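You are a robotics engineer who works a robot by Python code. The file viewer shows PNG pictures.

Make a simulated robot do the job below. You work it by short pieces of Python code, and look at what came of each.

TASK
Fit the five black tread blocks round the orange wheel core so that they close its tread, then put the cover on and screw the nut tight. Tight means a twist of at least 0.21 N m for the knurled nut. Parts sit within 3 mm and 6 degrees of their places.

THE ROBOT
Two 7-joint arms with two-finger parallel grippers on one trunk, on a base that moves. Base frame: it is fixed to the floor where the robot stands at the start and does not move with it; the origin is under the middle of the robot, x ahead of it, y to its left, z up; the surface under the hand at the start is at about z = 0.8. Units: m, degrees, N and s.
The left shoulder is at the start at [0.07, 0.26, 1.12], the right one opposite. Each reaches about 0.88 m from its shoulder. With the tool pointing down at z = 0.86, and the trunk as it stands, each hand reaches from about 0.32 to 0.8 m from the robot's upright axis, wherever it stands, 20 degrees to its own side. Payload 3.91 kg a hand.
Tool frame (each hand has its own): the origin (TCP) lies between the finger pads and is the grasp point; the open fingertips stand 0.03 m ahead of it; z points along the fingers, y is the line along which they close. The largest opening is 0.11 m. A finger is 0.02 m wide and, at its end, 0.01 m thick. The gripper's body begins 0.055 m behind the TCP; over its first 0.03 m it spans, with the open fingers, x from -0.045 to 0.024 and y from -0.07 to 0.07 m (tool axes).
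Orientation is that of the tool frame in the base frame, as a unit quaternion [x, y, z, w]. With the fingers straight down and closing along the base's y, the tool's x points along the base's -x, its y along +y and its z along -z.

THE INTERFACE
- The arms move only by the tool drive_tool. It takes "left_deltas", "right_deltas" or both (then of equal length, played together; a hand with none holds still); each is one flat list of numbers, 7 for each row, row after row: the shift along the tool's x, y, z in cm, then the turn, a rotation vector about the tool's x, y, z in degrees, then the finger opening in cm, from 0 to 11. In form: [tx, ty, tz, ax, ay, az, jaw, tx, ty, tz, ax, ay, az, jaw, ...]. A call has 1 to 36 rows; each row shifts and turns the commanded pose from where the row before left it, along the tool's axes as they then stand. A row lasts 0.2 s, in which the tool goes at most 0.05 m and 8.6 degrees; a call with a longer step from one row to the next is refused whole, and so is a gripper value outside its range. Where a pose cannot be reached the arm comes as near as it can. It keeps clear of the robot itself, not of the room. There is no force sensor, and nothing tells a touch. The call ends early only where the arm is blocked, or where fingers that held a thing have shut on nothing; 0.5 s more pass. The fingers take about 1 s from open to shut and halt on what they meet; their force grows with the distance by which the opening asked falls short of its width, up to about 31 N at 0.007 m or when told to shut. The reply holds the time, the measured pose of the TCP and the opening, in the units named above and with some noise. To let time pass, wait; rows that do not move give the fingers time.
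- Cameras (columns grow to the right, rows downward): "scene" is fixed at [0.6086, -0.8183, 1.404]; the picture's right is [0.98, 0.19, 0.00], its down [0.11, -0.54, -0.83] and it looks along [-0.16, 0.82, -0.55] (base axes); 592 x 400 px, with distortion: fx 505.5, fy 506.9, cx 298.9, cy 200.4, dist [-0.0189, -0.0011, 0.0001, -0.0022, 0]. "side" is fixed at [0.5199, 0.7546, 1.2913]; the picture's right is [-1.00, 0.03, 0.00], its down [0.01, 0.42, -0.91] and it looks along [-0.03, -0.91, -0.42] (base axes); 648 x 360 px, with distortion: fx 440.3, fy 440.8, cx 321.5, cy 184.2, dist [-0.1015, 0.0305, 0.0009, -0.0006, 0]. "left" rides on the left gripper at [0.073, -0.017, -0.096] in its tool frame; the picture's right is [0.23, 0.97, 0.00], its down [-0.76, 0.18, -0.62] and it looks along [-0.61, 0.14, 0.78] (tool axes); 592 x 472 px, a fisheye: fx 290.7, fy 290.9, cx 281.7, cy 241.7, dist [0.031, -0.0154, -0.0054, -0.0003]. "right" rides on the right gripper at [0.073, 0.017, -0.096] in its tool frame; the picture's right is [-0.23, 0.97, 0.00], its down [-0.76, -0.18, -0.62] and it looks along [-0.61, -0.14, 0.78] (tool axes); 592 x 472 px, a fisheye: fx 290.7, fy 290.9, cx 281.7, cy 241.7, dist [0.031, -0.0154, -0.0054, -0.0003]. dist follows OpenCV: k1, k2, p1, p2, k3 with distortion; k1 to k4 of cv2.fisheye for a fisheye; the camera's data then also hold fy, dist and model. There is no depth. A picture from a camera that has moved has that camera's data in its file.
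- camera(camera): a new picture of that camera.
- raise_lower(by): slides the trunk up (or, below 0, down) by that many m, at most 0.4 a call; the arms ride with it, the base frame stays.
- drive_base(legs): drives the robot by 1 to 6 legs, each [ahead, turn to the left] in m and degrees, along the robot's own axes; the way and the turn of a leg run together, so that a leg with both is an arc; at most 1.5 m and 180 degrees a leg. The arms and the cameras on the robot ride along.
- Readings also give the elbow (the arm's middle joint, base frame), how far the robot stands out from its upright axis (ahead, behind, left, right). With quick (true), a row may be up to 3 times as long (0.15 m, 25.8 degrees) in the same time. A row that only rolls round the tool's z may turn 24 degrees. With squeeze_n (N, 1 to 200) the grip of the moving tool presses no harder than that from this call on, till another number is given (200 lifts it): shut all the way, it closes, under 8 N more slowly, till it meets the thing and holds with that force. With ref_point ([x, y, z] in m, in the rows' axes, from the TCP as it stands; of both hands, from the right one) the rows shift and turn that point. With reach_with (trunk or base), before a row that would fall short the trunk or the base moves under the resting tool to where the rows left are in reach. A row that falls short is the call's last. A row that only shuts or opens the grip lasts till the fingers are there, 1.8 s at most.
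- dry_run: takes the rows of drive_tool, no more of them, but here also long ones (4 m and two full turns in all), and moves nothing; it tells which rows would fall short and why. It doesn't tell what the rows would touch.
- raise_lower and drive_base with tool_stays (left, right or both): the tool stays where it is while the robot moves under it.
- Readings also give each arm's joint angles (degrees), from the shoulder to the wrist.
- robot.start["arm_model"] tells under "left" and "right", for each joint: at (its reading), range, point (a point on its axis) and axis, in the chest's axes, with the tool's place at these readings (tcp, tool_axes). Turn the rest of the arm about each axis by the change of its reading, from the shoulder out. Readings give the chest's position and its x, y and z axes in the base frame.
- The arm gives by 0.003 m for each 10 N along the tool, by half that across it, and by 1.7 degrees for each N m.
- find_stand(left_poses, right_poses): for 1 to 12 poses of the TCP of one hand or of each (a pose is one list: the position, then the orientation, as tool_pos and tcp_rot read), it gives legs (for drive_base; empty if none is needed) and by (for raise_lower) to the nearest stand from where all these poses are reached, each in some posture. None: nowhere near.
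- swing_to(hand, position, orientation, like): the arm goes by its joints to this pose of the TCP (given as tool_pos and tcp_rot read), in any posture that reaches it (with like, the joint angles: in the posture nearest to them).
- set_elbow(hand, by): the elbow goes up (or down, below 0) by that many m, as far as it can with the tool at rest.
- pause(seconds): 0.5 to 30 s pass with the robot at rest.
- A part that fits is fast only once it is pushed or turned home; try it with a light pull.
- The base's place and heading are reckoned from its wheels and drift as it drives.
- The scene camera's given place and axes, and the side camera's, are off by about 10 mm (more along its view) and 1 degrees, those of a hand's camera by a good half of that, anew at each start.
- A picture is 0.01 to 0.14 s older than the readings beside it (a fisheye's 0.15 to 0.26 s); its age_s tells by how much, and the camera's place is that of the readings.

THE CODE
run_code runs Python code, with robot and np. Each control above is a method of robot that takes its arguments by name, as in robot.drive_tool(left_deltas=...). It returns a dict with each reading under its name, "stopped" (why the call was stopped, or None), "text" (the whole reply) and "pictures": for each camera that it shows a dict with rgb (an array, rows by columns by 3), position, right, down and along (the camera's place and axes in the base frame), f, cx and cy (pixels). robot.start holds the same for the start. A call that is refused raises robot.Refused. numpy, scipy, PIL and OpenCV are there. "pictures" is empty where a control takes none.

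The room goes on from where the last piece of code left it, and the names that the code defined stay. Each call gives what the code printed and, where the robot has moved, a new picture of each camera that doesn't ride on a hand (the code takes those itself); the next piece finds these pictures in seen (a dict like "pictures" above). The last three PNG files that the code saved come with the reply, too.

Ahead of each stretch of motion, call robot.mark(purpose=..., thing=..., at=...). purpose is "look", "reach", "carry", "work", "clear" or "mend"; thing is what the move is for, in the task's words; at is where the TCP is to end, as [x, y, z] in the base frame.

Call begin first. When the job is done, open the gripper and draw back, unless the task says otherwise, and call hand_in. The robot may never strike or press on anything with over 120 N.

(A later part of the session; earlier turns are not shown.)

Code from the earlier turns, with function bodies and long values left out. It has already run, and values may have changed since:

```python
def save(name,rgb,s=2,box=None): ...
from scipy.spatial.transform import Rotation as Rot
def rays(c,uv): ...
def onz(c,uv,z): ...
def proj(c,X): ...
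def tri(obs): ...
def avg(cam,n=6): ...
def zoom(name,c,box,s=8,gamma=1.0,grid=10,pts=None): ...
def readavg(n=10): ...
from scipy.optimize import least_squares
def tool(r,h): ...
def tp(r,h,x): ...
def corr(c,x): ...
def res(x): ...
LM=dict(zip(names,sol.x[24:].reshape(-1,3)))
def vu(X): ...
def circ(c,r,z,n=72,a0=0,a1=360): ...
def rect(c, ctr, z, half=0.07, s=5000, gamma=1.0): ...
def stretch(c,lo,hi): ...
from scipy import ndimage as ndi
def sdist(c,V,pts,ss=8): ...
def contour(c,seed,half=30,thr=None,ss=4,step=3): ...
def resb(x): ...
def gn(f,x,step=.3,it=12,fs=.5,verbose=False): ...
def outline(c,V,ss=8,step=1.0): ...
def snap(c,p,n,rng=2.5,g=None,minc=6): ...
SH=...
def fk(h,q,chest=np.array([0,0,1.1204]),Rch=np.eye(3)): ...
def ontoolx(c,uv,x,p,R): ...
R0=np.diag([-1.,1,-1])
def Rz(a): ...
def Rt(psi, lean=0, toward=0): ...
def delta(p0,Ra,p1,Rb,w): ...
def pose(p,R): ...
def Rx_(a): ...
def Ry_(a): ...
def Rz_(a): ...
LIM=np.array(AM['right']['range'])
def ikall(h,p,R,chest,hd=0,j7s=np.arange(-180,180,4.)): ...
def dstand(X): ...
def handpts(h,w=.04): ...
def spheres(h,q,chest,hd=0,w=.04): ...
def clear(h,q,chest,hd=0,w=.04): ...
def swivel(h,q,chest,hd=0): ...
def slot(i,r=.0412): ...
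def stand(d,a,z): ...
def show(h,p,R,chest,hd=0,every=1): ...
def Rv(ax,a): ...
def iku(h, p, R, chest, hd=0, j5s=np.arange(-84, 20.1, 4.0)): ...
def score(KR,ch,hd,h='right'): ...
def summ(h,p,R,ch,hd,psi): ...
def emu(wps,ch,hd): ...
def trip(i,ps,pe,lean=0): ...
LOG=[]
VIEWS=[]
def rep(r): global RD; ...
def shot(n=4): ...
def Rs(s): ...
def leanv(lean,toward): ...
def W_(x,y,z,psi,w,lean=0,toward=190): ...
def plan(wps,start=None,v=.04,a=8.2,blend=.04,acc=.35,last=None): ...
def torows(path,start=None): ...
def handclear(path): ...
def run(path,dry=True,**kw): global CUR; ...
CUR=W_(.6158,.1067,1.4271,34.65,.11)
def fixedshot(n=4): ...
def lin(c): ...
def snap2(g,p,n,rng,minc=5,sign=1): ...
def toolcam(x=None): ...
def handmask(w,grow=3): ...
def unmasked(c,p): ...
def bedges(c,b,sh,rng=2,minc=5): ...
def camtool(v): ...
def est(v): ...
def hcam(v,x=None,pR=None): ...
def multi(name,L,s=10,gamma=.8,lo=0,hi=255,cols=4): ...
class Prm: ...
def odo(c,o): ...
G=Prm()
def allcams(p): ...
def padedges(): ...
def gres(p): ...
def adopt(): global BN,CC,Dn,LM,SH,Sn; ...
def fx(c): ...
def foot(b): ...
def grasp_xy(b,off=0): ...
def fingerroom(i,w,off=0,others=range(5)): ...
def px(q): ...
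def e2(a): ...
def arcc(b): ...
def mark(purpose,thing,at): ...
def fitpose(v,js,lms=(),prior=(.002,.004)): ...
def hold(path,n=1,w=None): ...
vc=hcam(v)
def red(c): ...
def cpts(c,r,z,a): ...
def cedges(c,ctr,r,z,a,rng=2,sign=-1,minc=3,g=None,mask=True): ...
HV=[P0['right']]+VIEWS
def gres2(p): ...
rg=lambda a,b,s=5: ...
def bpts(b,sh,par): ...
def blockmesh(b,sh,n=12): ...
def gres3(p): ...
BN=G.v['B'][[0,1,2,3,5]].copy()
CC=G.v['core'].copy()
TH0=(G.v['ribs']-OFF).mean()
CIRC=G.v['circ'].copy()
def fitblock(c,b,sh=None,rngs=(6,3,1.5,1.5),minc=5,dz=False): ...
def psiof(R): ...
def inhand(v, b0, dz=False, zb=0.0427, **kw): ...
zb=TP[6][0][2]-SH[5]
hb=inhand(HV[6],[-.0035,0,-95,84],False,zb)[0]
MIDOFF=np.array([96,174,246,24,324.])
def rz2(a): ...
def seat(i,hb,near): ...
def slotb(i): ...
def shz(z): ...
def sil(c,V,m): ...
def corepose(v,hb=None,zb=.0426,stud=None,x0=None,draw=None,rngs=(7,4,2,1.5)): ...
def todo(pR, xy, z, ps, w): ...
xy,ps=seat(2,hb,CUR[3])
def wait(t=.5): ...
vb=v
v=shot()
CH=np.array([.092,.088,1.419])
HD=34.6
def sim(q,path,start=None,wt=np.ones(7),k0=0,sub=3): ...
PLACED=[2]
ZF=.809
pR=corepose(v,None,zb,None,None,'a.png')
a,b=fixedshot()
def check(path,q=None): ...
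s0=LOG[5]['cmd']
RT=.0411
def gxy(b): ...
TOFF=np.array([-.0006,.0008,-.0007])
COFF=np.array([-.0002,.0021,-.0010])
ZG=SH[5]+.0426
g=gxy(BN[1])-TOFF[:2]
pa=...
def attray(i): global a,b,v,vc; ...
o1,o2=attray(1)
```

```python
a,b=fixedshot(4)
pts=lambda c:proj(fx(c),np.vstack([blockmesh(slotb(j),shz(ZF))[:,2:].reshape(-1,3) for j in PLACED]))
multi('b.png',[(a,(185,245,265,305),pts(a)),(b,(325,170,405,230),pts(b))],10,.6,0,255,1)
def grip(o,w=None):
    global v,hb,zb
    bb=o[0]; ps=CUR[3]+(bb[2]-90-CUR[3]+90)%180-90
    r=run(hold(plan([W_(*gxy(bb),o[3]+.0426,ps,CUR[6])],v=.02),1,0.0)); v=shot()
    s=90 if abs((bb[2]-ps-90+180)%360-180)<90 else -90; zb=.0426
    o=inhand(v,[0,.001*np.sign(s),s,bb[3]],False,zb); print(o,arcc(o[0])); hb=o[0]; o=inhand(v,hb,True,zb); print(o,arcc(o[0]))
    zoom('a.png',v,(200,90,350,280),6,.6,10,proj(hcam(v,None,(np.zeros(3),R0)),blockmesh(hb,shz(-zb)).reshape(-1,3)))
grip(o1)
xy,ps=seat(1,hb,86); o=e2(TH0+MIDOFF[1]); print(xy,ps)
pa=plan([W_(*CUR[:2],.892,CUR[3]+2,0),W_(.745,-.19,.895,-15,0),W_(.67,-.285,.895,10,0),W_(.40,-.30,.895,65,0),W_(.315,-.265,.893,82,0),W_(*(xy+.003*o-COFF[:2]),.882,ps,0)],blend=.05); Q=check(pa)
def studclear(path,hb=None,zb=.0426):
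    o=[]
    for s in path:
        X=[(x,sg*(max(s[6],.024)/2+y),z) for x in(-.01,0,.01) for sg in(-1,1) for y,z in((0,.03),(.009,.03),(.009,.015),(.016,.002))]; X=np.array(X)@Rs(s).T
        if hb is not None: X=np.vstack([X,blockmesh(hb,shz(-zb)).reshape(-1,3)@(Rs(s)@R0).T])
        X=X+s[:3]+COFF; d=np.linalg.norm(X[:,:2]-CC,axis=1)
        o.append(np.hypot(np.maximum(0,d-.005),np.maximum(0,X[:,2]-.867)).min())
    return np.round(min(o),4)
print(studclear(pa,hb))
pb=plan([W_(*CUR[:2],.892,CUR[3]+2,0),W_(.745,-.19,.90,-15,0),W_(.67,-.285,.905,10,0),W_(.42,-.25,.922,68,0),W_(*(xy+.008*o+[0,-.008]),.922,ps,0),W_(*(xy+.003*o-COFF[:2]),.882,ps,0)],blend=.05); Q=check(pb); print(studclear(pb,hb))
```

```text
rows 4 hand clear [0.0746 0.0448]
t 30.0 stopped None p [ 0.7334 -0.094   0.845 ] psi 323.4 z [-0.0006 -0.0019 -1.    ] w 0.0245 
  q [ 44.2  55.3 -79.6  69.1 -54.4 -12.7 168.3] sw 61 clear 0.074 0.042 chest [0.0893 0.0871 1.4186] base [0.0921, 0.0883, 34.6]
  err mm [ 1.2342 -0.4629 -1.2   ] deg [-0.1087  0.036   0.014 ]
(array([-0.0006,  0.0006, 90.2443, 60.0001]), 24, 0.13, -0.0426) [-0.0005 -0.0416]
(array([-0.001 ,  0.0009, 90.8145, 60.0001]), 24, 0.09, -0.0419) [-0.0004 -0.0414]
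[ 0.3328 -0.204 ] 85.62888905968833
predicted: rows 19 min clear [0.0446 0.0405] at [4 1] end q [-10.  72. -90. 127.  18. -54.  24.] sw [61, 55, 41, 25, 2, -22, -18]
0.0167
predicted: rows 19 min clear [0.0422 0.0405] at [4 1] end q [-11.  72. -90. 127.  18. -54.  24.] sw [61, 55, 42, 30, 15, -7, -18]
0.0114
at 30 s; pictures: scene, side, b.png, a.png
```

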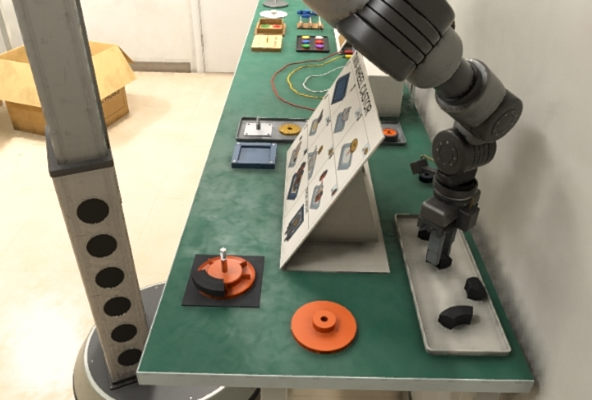

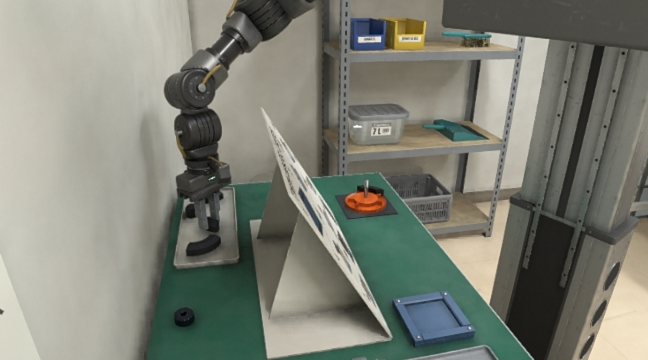

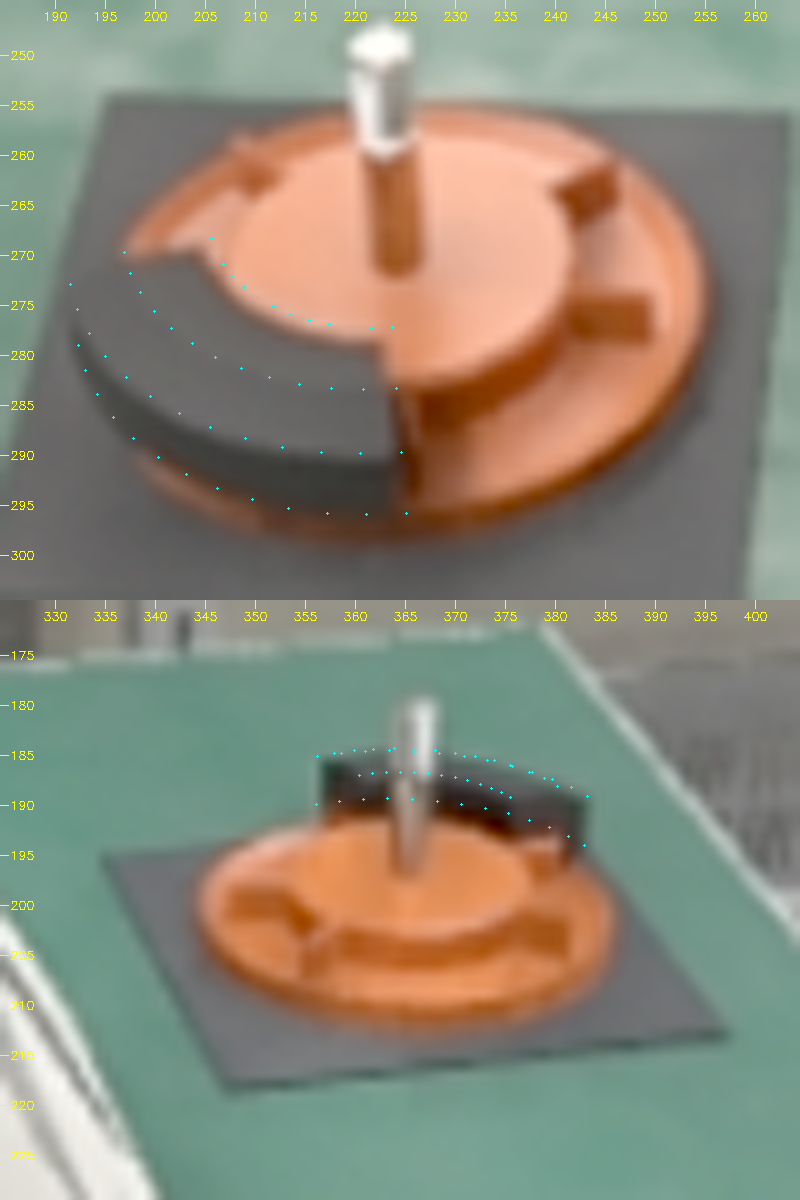

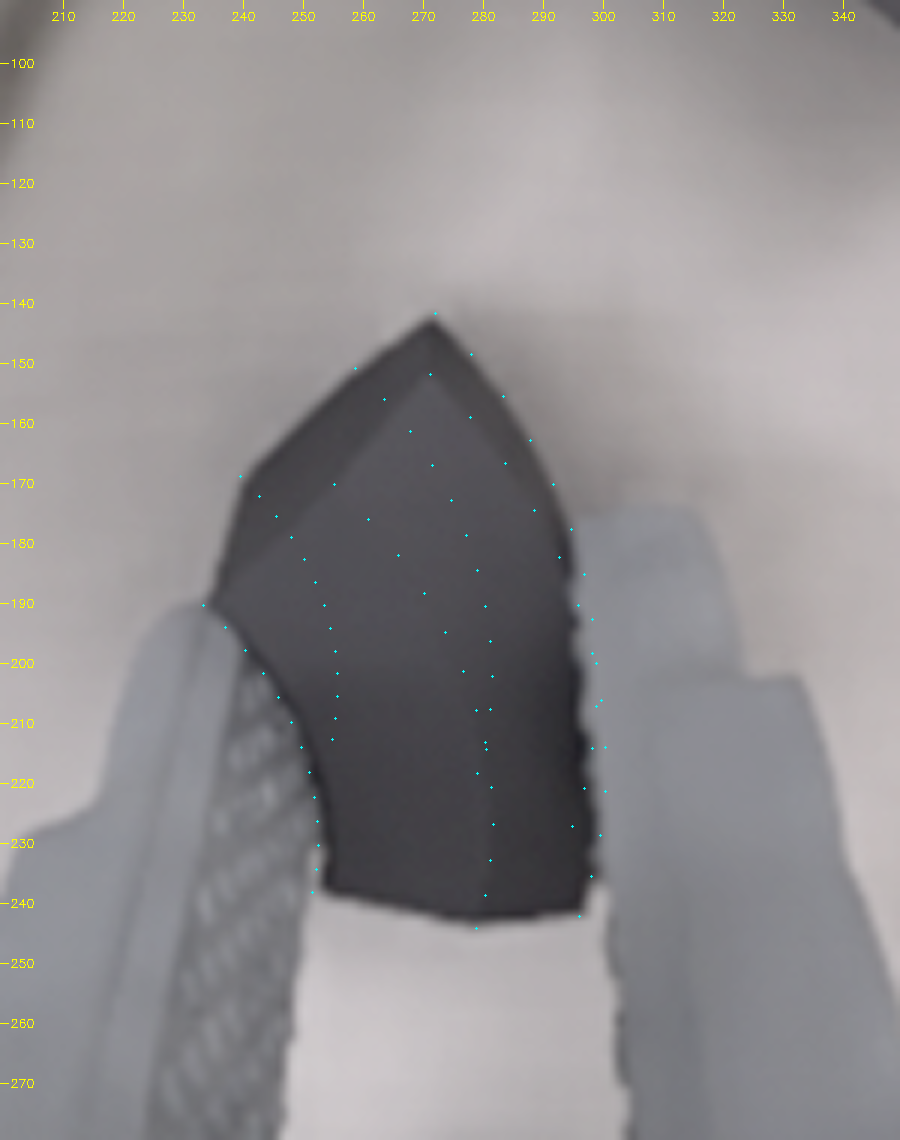

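```python
ZF=.808; zb=.0422; hb=inhand(v,hb,False,zb)[0]; xy,ps=seat(1,hb,86); print(hb,xy,ps)
mark('carry','black tread block',[*xy,.851])
pa=plan([W_(*CUR[:2],.892,CUR[3]+2,0),W_(.748,-.19,.895,-15,0),W_(.67,-.285,.895,10,0),W_(.40,-.295,.895,65,0),W_(.322,-.26,.893,82,0),W_(*(xy+.003*o-COFF[:2]),.880,ps,0)],blend=.05); Q=check(pa); print(studclear(pa,hb))
r=run(hold(pa,3))
def atcore(held=True):
    global v,pR,a,b
    v=shot(); pR=corepose(v,hb if held else None,zb,None,None,'a.png'); d=(pR[0][:2]-xy)*1000
    print('from seat: outward %.2f sideways %.2f turn %.2f z %.4f'%(d@o,d@[-o[1],o[0]],(psiof(pR[1])-ps+180)%360-180,pR[0][2]))
    a,b=fixedshot(2); zoom('b.png',a,(175,235,275,315),8,.7,10,np.vstack([proj(fx(a),circ(CC,*rz)) for rz in CIRC[:2]]))
atcore(); print(inhand(v,hb,False,zb,rngs=(2,1.5)))
```

```text
[-0.0008  0.0008 90.6353 60.0001] [ 0.3329 -0.2038] 85.23788133301844
predicted: rows 19 min clear [0.0461 0.0403] at [4 1] end q [-10.  72. -90. 126.  18. -54.  25.] sw [61, 55, 41, 26, 5, -19, -18]
0.0152
rows 22 hand clear [0.0461 0.045 ]
t 34.5 stopped None p [ 0.33   -0.2035  0.881 ] psi 85.2 z [-0.0028  0.0001 -1.    ] w 0.0239 
  q [   7.2   70.7 -111.8  126.5   22.8  -53.9   27.9] sw -24 clear 0.123 0.322 chest [0.0889 0.0868 1.4186] base [0.0921, 0.0883, 34.6]
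  err mm [-0.1112  2.1663  1.    ] deg [ 0.0067  0.1619 -0.0199]
shift mm [-0.103   0.4686 -1.3881] deg [0.0199 0.0321 0.0001] n [24, 17, 1] res 0.17 tcp [ 0.3301 -0.2041  0.8786] psi 85.25 minus cmd [-0.0553  1.5948 -1.386 ]
from seat: outward 2.82 sideways 0.49 turn 0.01 z 0.8786
(array([-0.0006,  0.0008, 91.5913, 60.0001]), 20, 0.09, -0.0422)
at 35 s; pictures: scene, side, a.png, b.png
```

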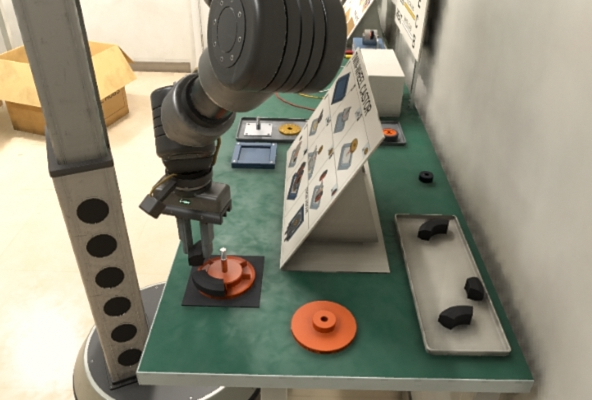

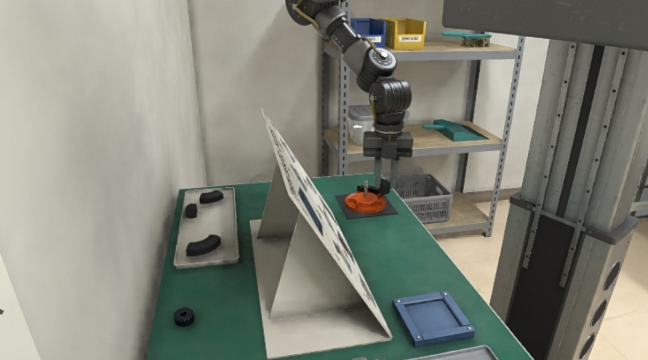

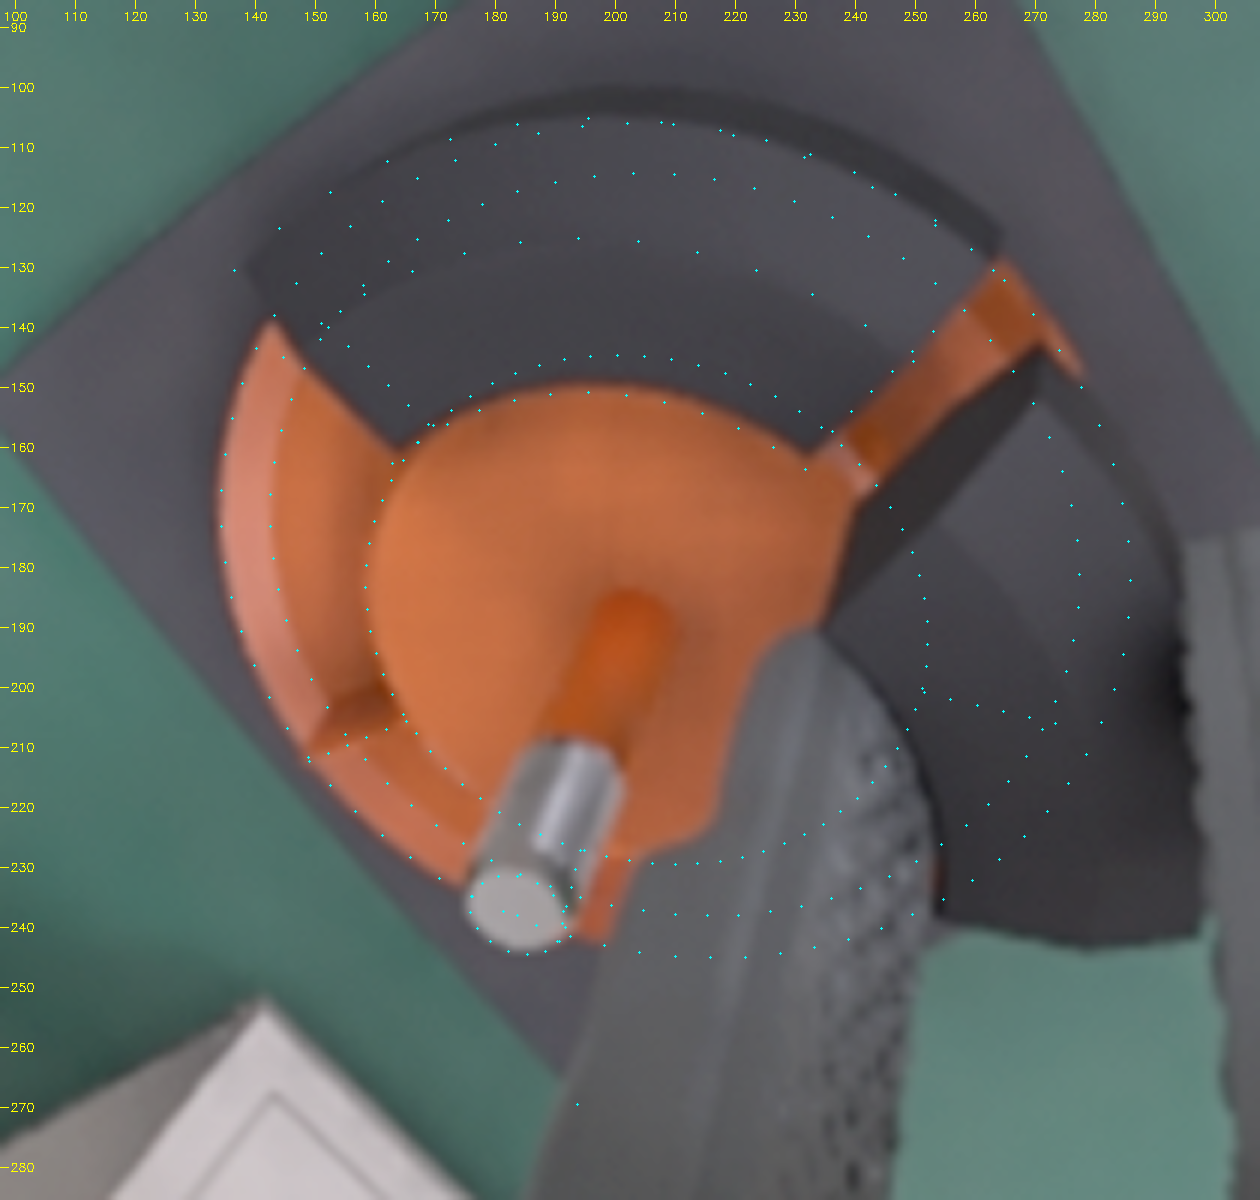

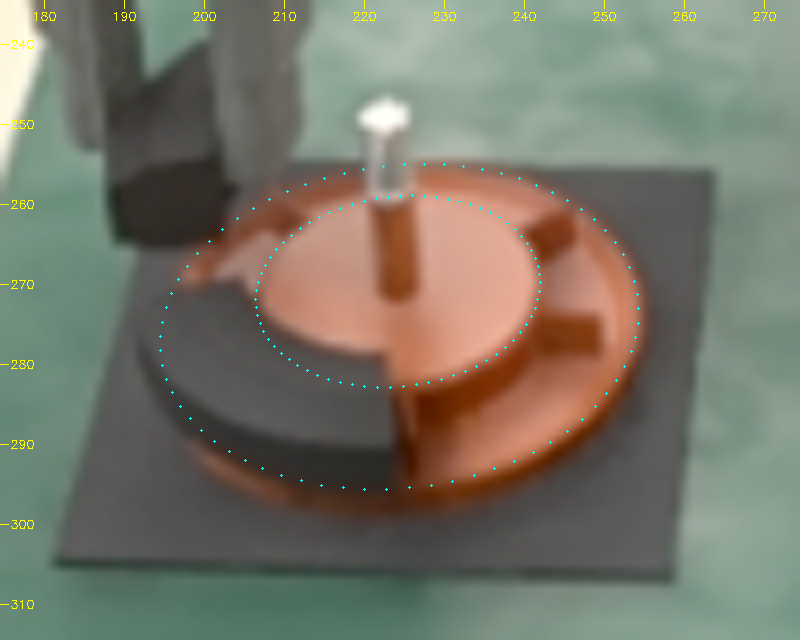

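```python
hb=(hb+inhand(v,hb,False,zb,rngs=(2,1.5))[0])/2; xy,ps=seat(1,hb,86)
pR=corepose(v,hb,zb,(184,237.3))
def lower(out=.002,zend=None):
    zend=max(.8512,ZF+zb+.0005) if zend is None else zend
    pa=plan([todo(pR,xy+out*o,pR[0][2]-.004,ps,0),todo(pR,xy+out*o,zend+.005,ps,0),todo(pR,xy+.0001*o,zend,ps,0)],v=.009,blend=.002,acc=.5)
    return run(hold(pa,2))
r=lower(); atcore()
```

```text
shift mm [-0.1777  0.5313 -0.9985] deg [-0.0017  0.0911  0.0001] n [25, 15, 0] res 0.17 tcp [ 0.33  -0.204  0.879] psi 85.25 minus cmd [-0.13    1.6576 -0.9963]
rows 7 hand clear [0.1191 0.4548]
t 36.0 stopped None p [ 0.3326 -0.2051  0.8518] psi 84.7 z [-0.0028  0.0001 -1.    ] w 0.0239 
  q [   7.9   68.1 -111.   121.1   18.7  -51.7   32.9] sw -24 clear 0.113 0.320 chest [0.0893 0.0871 1.4186] base [0.0921, 0.0883, 34.6]
  err mm [-0.3329  0.4357 -0.3963] deg [ 0.0074  0.1619 -0.0173]
shift mm [-1.3866 -0.0207  0.0518] deg [-0.0003  0.0263 -0.0001] n [29, 9, 3] res 0.09 tcp [ 0.3313 -0.2048  0.8522] psi 84.75 minus cmd [-1.6361  0.6889  0.0382]
from seat: outward 1.53 sideways 1.07 turn -0.01 z 0.8522
at 36 s; pictures: scene, side, a.png, b.png
```

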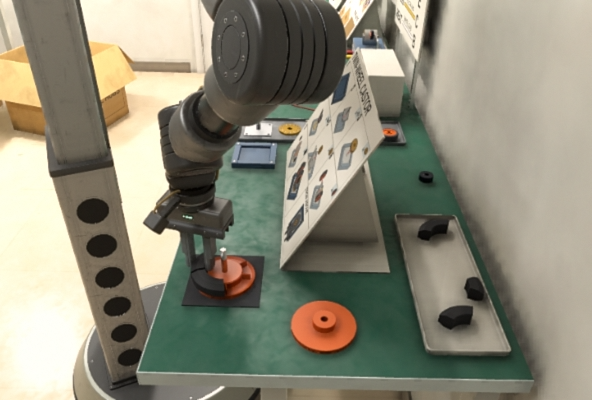

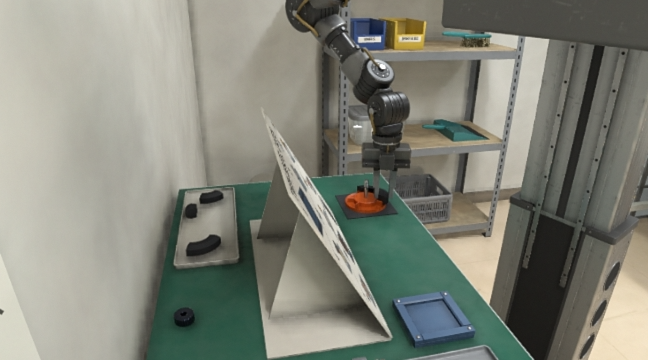

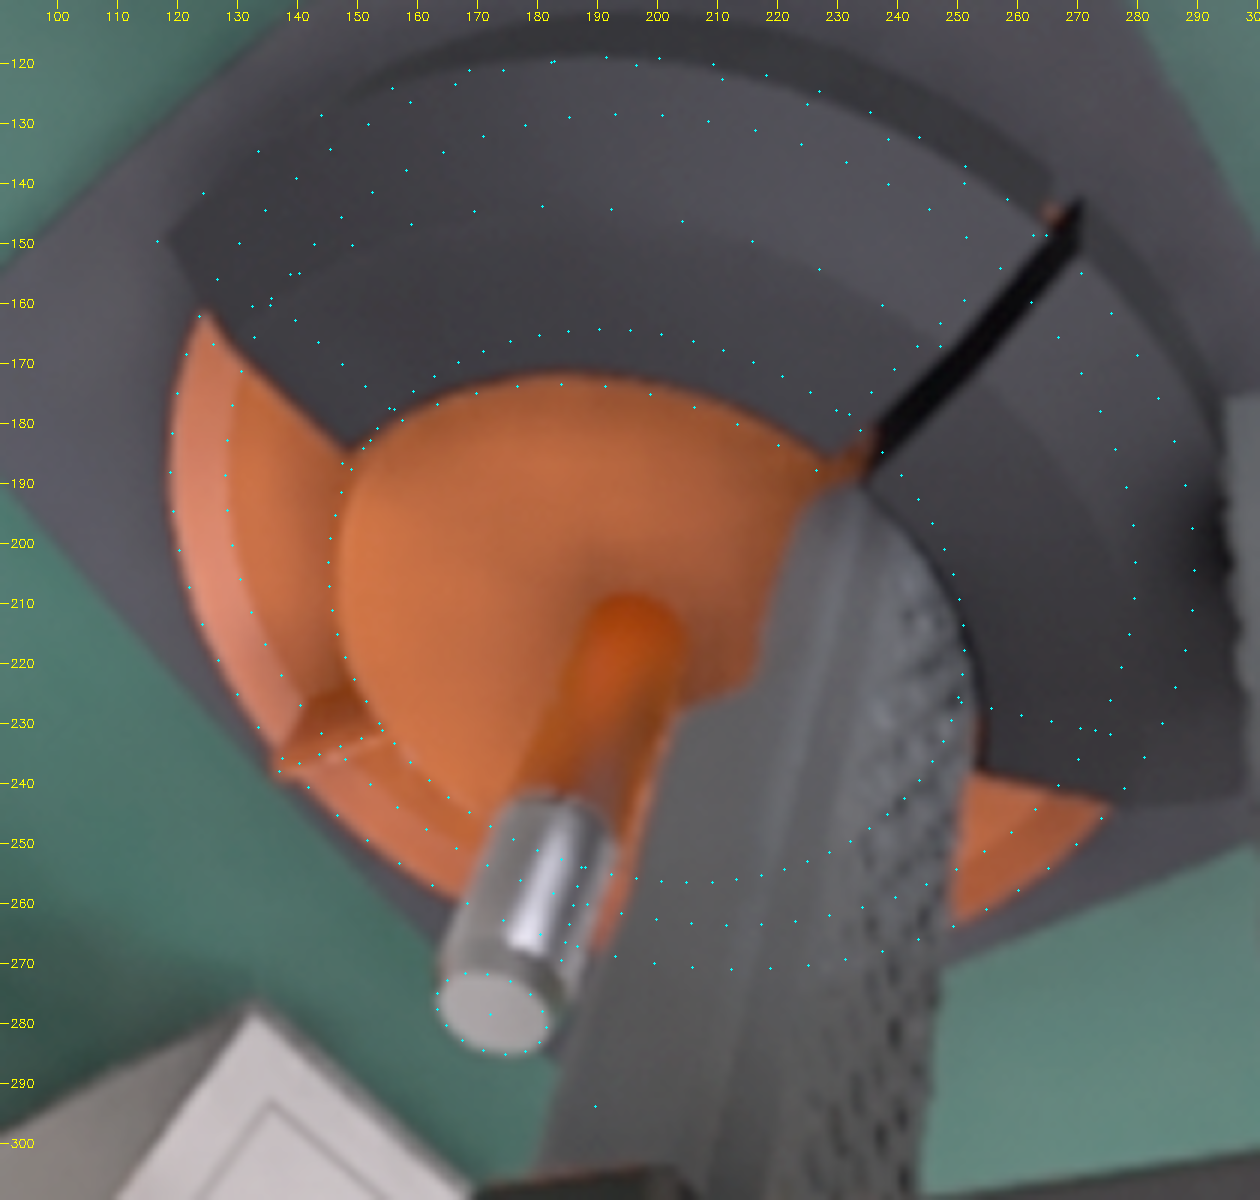

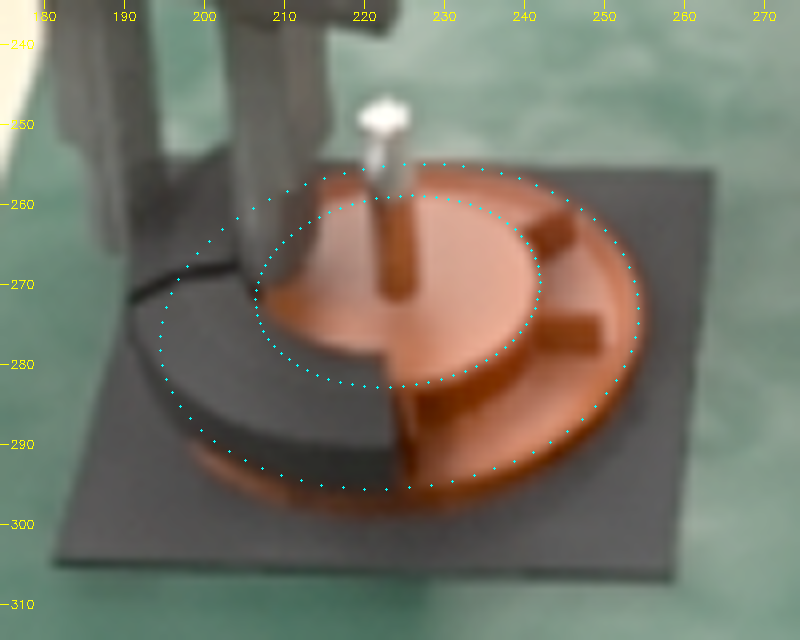

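```python
wait(); atcore(); print((camtool(v)[0]-CUR[:3])*1000)
```

```text
t 36.5 stopped None p [ 0.3327 -0.2051  0.8519] psi 84.7 z [-0.0028  0.0001 -1.    ] w 0.0239 
  q [   7.9   68.1 -111.   121.1   18.7  -51.7   32.9] sw -24 clear 0.113 0.320 chest [0.0894 0.0871 1.4186] base [0.0921, 0.0883, 34.6]
  err mm [-0.2329  0.4357 -0.2963] deg [ 0.0074  0.1619 -0.0173]
shift mm [-1.4481  0.1124  0.2086] deg [ 0.0023  0.018  -0.    ] n [29, 9, 1] res 0.07 tcp [ 0.3313 -0.2047  0.8524] psi 84.75 minus cmd [-1.6445  0.8201  0.2443]
from seat: outward 1.55 sideways 0.94 turn -0.01 z 0.8524
[-0.5528  2.395   0.4393]
at 37 s; pictures: scene, side, a.png, b.png
```

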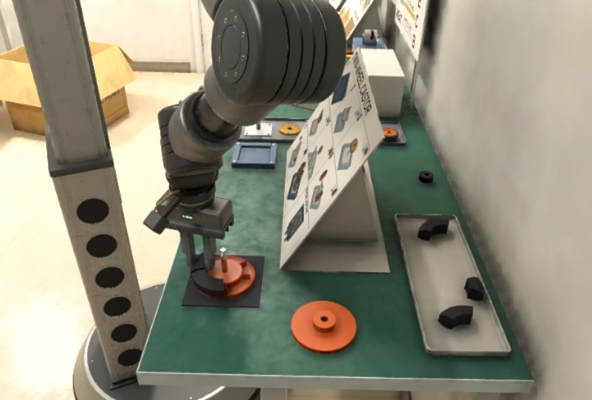

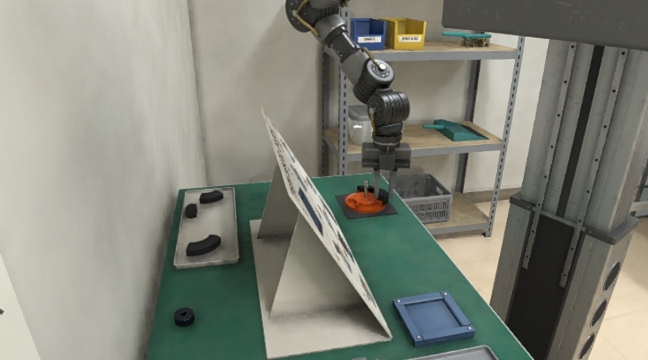

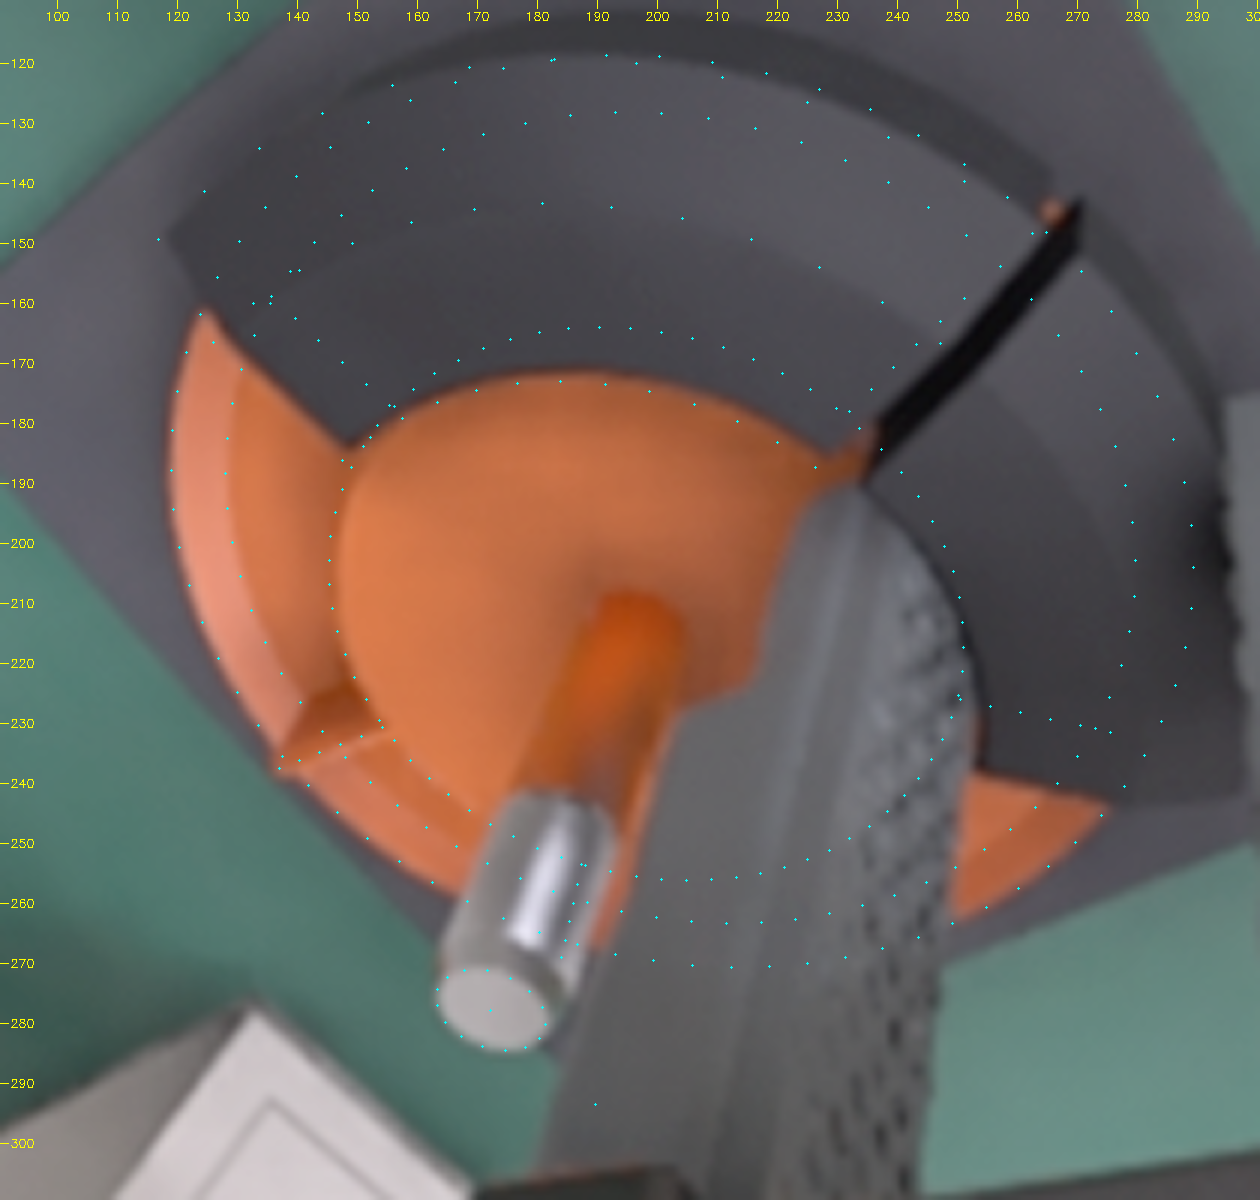

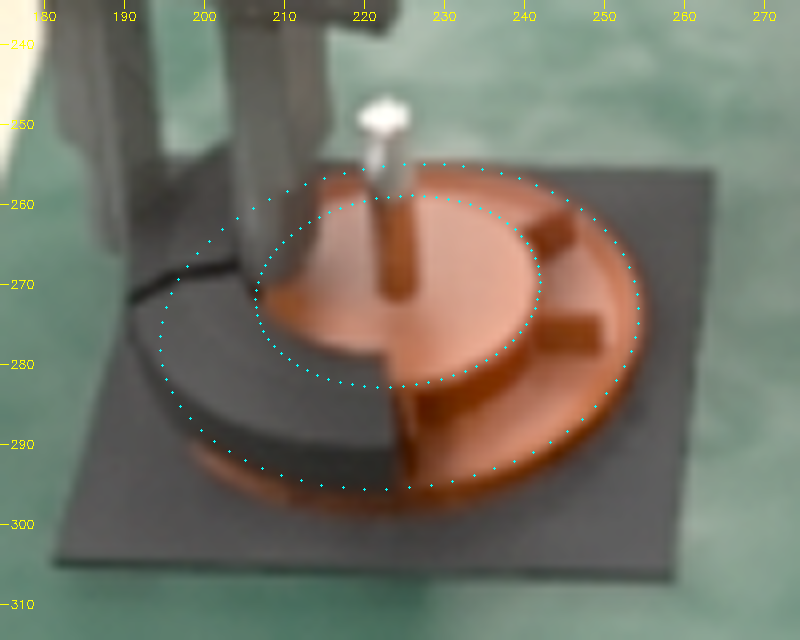

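```python
C,TP=allcams(G.v)
for k,cols,y0,y1 in((3,(190,150,100,50),75,115),(4,(145,120,90,50),88,125),(2,(100,80,50),70,95)):
    o_=[]
    for cx in cols:
        col=HV[k]['rgb'][y0:y1,cx-1:cx+2].mean((1,2)); gy=np.gradient(ndi.zoom(col,10,order=3)); yy=y0+gy.argmax()*(len(col)-1)/(len(gy)-1); o_.append(vu(onz(C[k],(cx,yy),.08))[0,:2].round(3).tolist())
    print(k,o_)
print(vu(LM['table +-']),vu(LM['table --']),vu([*BN[3,:2],0]))
def leaned(tip,psi,w,lean,toward=190):
    s=W_(0,0,0,psi,w,lean,toward); s[:3]=np.array(tip)-.03*Rs(s)[:,2]; return s
g=gxy(BN[3])-TOFF[:2]; ZT=SH[5]-TOFF[2]+.0126
e=leaned([*g,ZT+.022],BN[3,2]+90,.036,5,BN[3,2]+180); print(e)
pa=plan([W_(*CUR[:2],.912,CUR[3],.034),W_(.42,-.255,.912,88,.036),W_(.66,-.26,.895,94,.036,3),e+[0,-.01,.012,0,0,0,0],e],blend=.05); Q=check(pa); print(handclear(pa),studclear(pa))
```

```text
3 [[0.804, -0.678], [0.803, -0.829], [0.802, -1.043], [0.8, -1.31]]
4 [[0.803, -0.801], [0.802, -0.893], [0.801, -1.016], [0.801, -1.211]]
2 [[0.804, -0.921], [0.802, -1.057], [0.8, -1.289]]
[[ 0.7913 -0.4621  0.7973]] [[ 0.2321 -0.457   0.7969]] [[ 0.7496 -0.2971  0.    ]]
[ 0.787  -0.1625  0.868  98.3592  0.7269 -4.9469  0.036 ]
predicted: rows 16 min clear [0.065 0.009] at [ 6 15] end q [  57.   61. -104.   65.  -40.   -1.   34.] sw [-23, -4, 19, 33, 42, 43]
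[0.065 0.009] 0.0087
at 37 s; pictures: none, as the robot has not moved
```

```python
def release():
    mark('clear','black tread block',[*CUR[:2],.89])
    return run(hold([CUR],1,.034)[1:],dry=False)
release(); PLACED=[2,1]; atcore(False); import shutil; shutil.copy('a.png','c.png')
mark('reach','black tread block',e[:3]-[0,0,.022])
pa=plan([W_(*CUR[:2],.912,CUR[3],.034),W_(.42,-.255,.912,88,.038),W_(.66,-.26,.895,94,.038,3),e+[-.002,-.01,.012,0,0,0,.002],e+[0,0,0,0,0,0,.002]],blend=.05)
r=run(hold(pa,3)); o1,o2=attray(3); print('tip',CUR[:3]+.03*Rs(CUR)[:,2],gxy(o1[0]))
multi('b.png',[(a,(185,245,265,305),pts(a)),(b,(155,130,235,220),None)][:1],10,.6,0,255,1)
```

```text
rows 1 hand clear [0.1072 0.4548]
t 37.3 stopped None p [ 0.3328 -0.2052  0.8518] psi 84.7 z [-0.0028  0.0001 -1.    ] w 0.034 
  q [   7.9   68.1 -111.   121.1   18.6  -51.6   33. ] sw -24 clear 0.109 0.320 chest [0.0893 0.0871 1.4186] base [0.0921, 0.0883, 34.6]
  err mm [-0.1329  0.3357 -0.3963] deg [ 0.0074  0.1619 -0.0173]
shift mm [-1.527  -0.0826  0.2389] deg [ 0.002   0.0073 -0.0001] n [32, 8, 6] res 0.06 tcp [ 0.3313 -0.205   0.8524] psi 84.75 minus cmd [-1.6787  0.576   0.224 ]
from seat: outward 1.57 sideways 1.19 turn -0.01 z 0.8524
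rows 19 hand clear [0.0651 0.009 ]
t 41.2 stopped None p [ 0.7879 -0.1614  0.868 ] psi 98.3 z [ 0.0852  0.0161 -0.9962] w 0.037 
  q [ 49.4  61.  -88.7  63.4 -46.1  -4.1  27.5] sw 51 clear 0.109 0.011 chest [0.0893 0.087  1.4191] base [0.0921, 0.0883, 34.6]
  err mm [ 0.9047  1.1027 -0.0423] deg [ 0.2022  0.0604 -0.0749]
in command frame (array([ 0.7906, -0.1615,  8.1422, 48.0001]), 52, 0.1, 0.8036) [0.0025 0.0008]
  free z (array([ 0.7906, -0.1616,  8.1579, 48.0001]), 52, 0.1, 0.8038) [0.0025 0.0007]
tip [ 0.7896 -0.1621  0.8382] [ 0.7895 -0.1617]
at 41 s; pictures: scene, side, c.png, a.png, b.png
```

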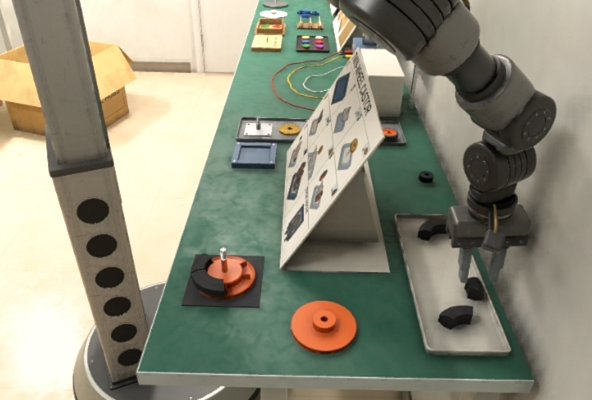

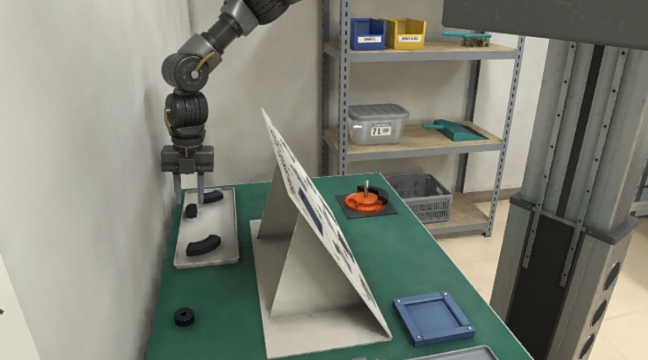

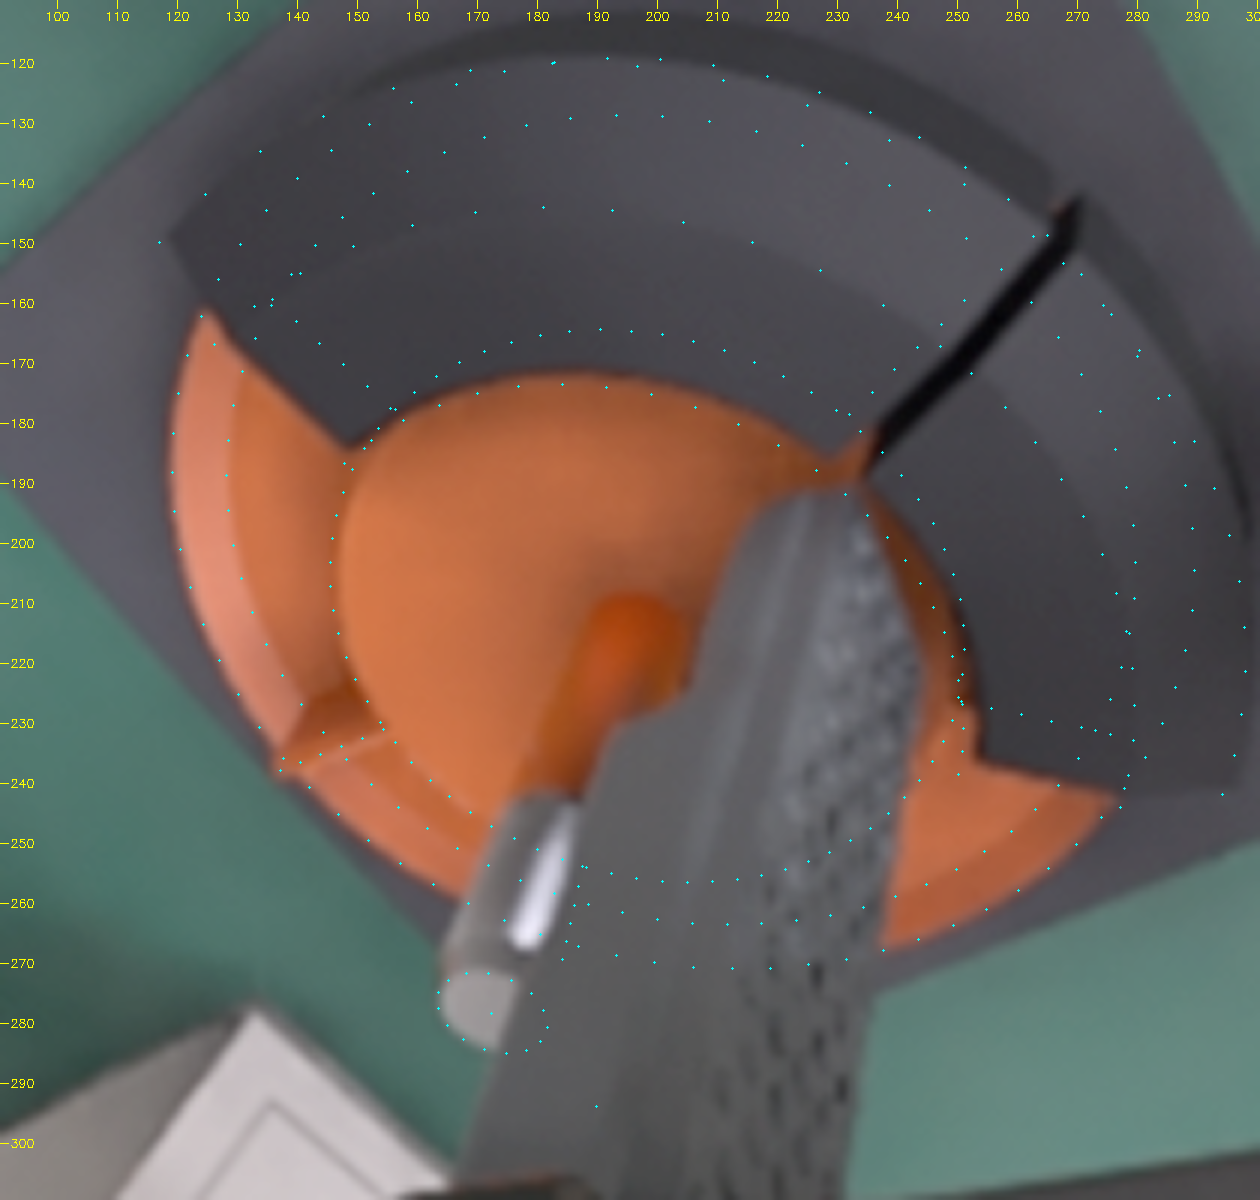

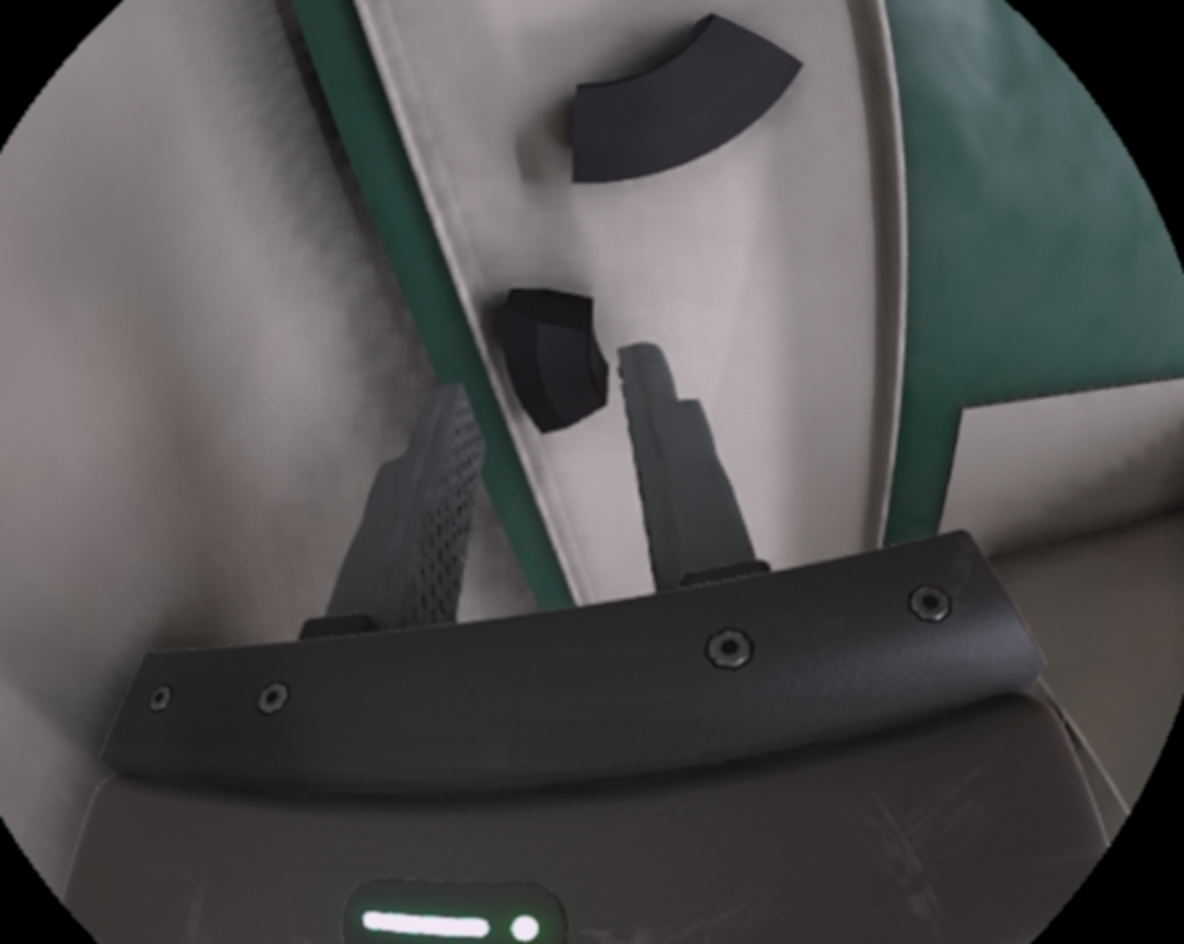

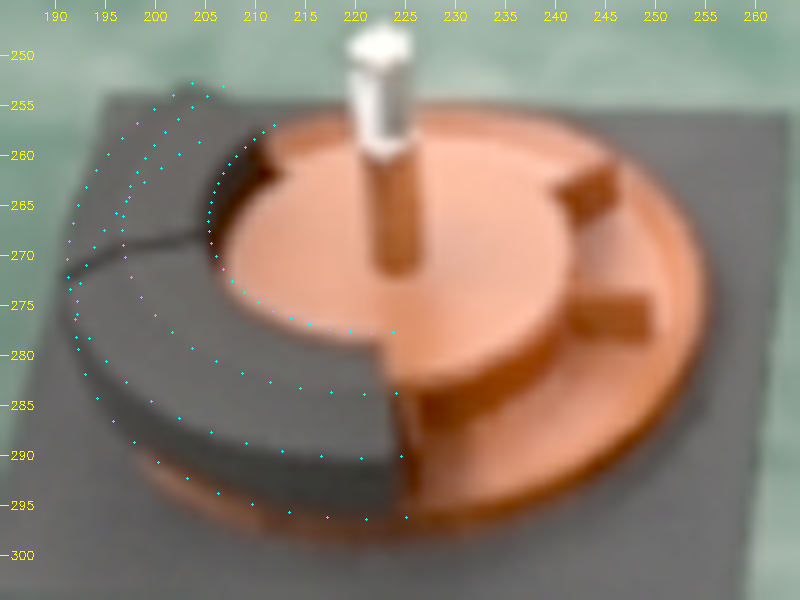

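```python
e=leaned([*gxy(o1[0]),o1[3]+.0126],o1[0][2]+90,CUR[6],5,o1[0][2]+180)
r=run(hold(plan([e],v=.02),1,0.0)); v=shot()
def inhand6(v,b0,zb0,tilt0=(0,0),rngs=(5,3,2,1.5)):
    # block level in a frame in which the hand is tilted by (tx,ty) degrees
    x=np.r_[0,0,0,0,tilt0].astype(float); f=lambda x:(hcam(v,None,(np.zeros(3),Rot.from_rotvec(np.radians([x[4],x[5],0])).as_matrix()@R0)),np.array(b0)+np.r_[x[:3]*[.001,.001,1],0],shz(-zb0+x[3]*.001))
    for rng in rngs:
        par,q,n=bedges(*f(x),rng)
        def rr(x): c,b_,sh=f(x); return np.r_[((proj(c,bpts(b_,sh,par))-q)*n).sum(1)+G.v['bias'][2],x[:3]*.01,x[3]*.15,(x[4:]-tilt0)*[.03,.1]]
        s=least_squares(rr,x,loss='cauchy',f_scale=rng/4); x=s.x
    c,b_,sh=f(x); print(b_,'zb %.4f'%-sh[5],'tilt',x[4:],len(par),'res %.2f'%np.median(np.abs(s.fun)),arcc(b_)); return b_,-sh[5],x[4:],proj(c,blockmesh(b_,sh).reshape(-1,3))
h1=inhand6(v,[0,-.001,-90,48],.0418,(0,0)); h2=inhand6(v,[0,-.0036,-90,48],.0425,(-5,0))
multi('a.png',[(v,(225,130,325,260),h1[3]),(v,(225,130,325,260),h2[3])],8,.6,0,150)
```

```text
rows 4 hand clear [0.1099 0.0089]
t 42.7 stopped None p [ 0.7869 -0.1617  0.8466] psi 97.8 z [ 0.084   0.0142 -0.9964] w 0.0244 
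  q [ 47.4  58.1 -88.9  58.3 -43.9  -2.6  26.4] sw 50 clear 0.099 0.011 chest [0.0893 0.0872 1.4191] base [0.0921, 0.0883, 34.6]
  err mm [-0.0109  0.3636  0.5142] deg [ 0.137   0.1365 -0.3455]
[  0.0002  -0.0037 -89.79    48.    ] zb 0.0418 tilt [-5.4157  0.1049] 24 res 0.05 [0.0001 0.0385]
[  0.0003  -0.0038 -89.7809  48.    ] zb 0.0418 tilt [-5.6134  0.0055] 24 res 0.04 [0.0001 0.0384]
at 43 s; pictures: scene, side, a.png
```

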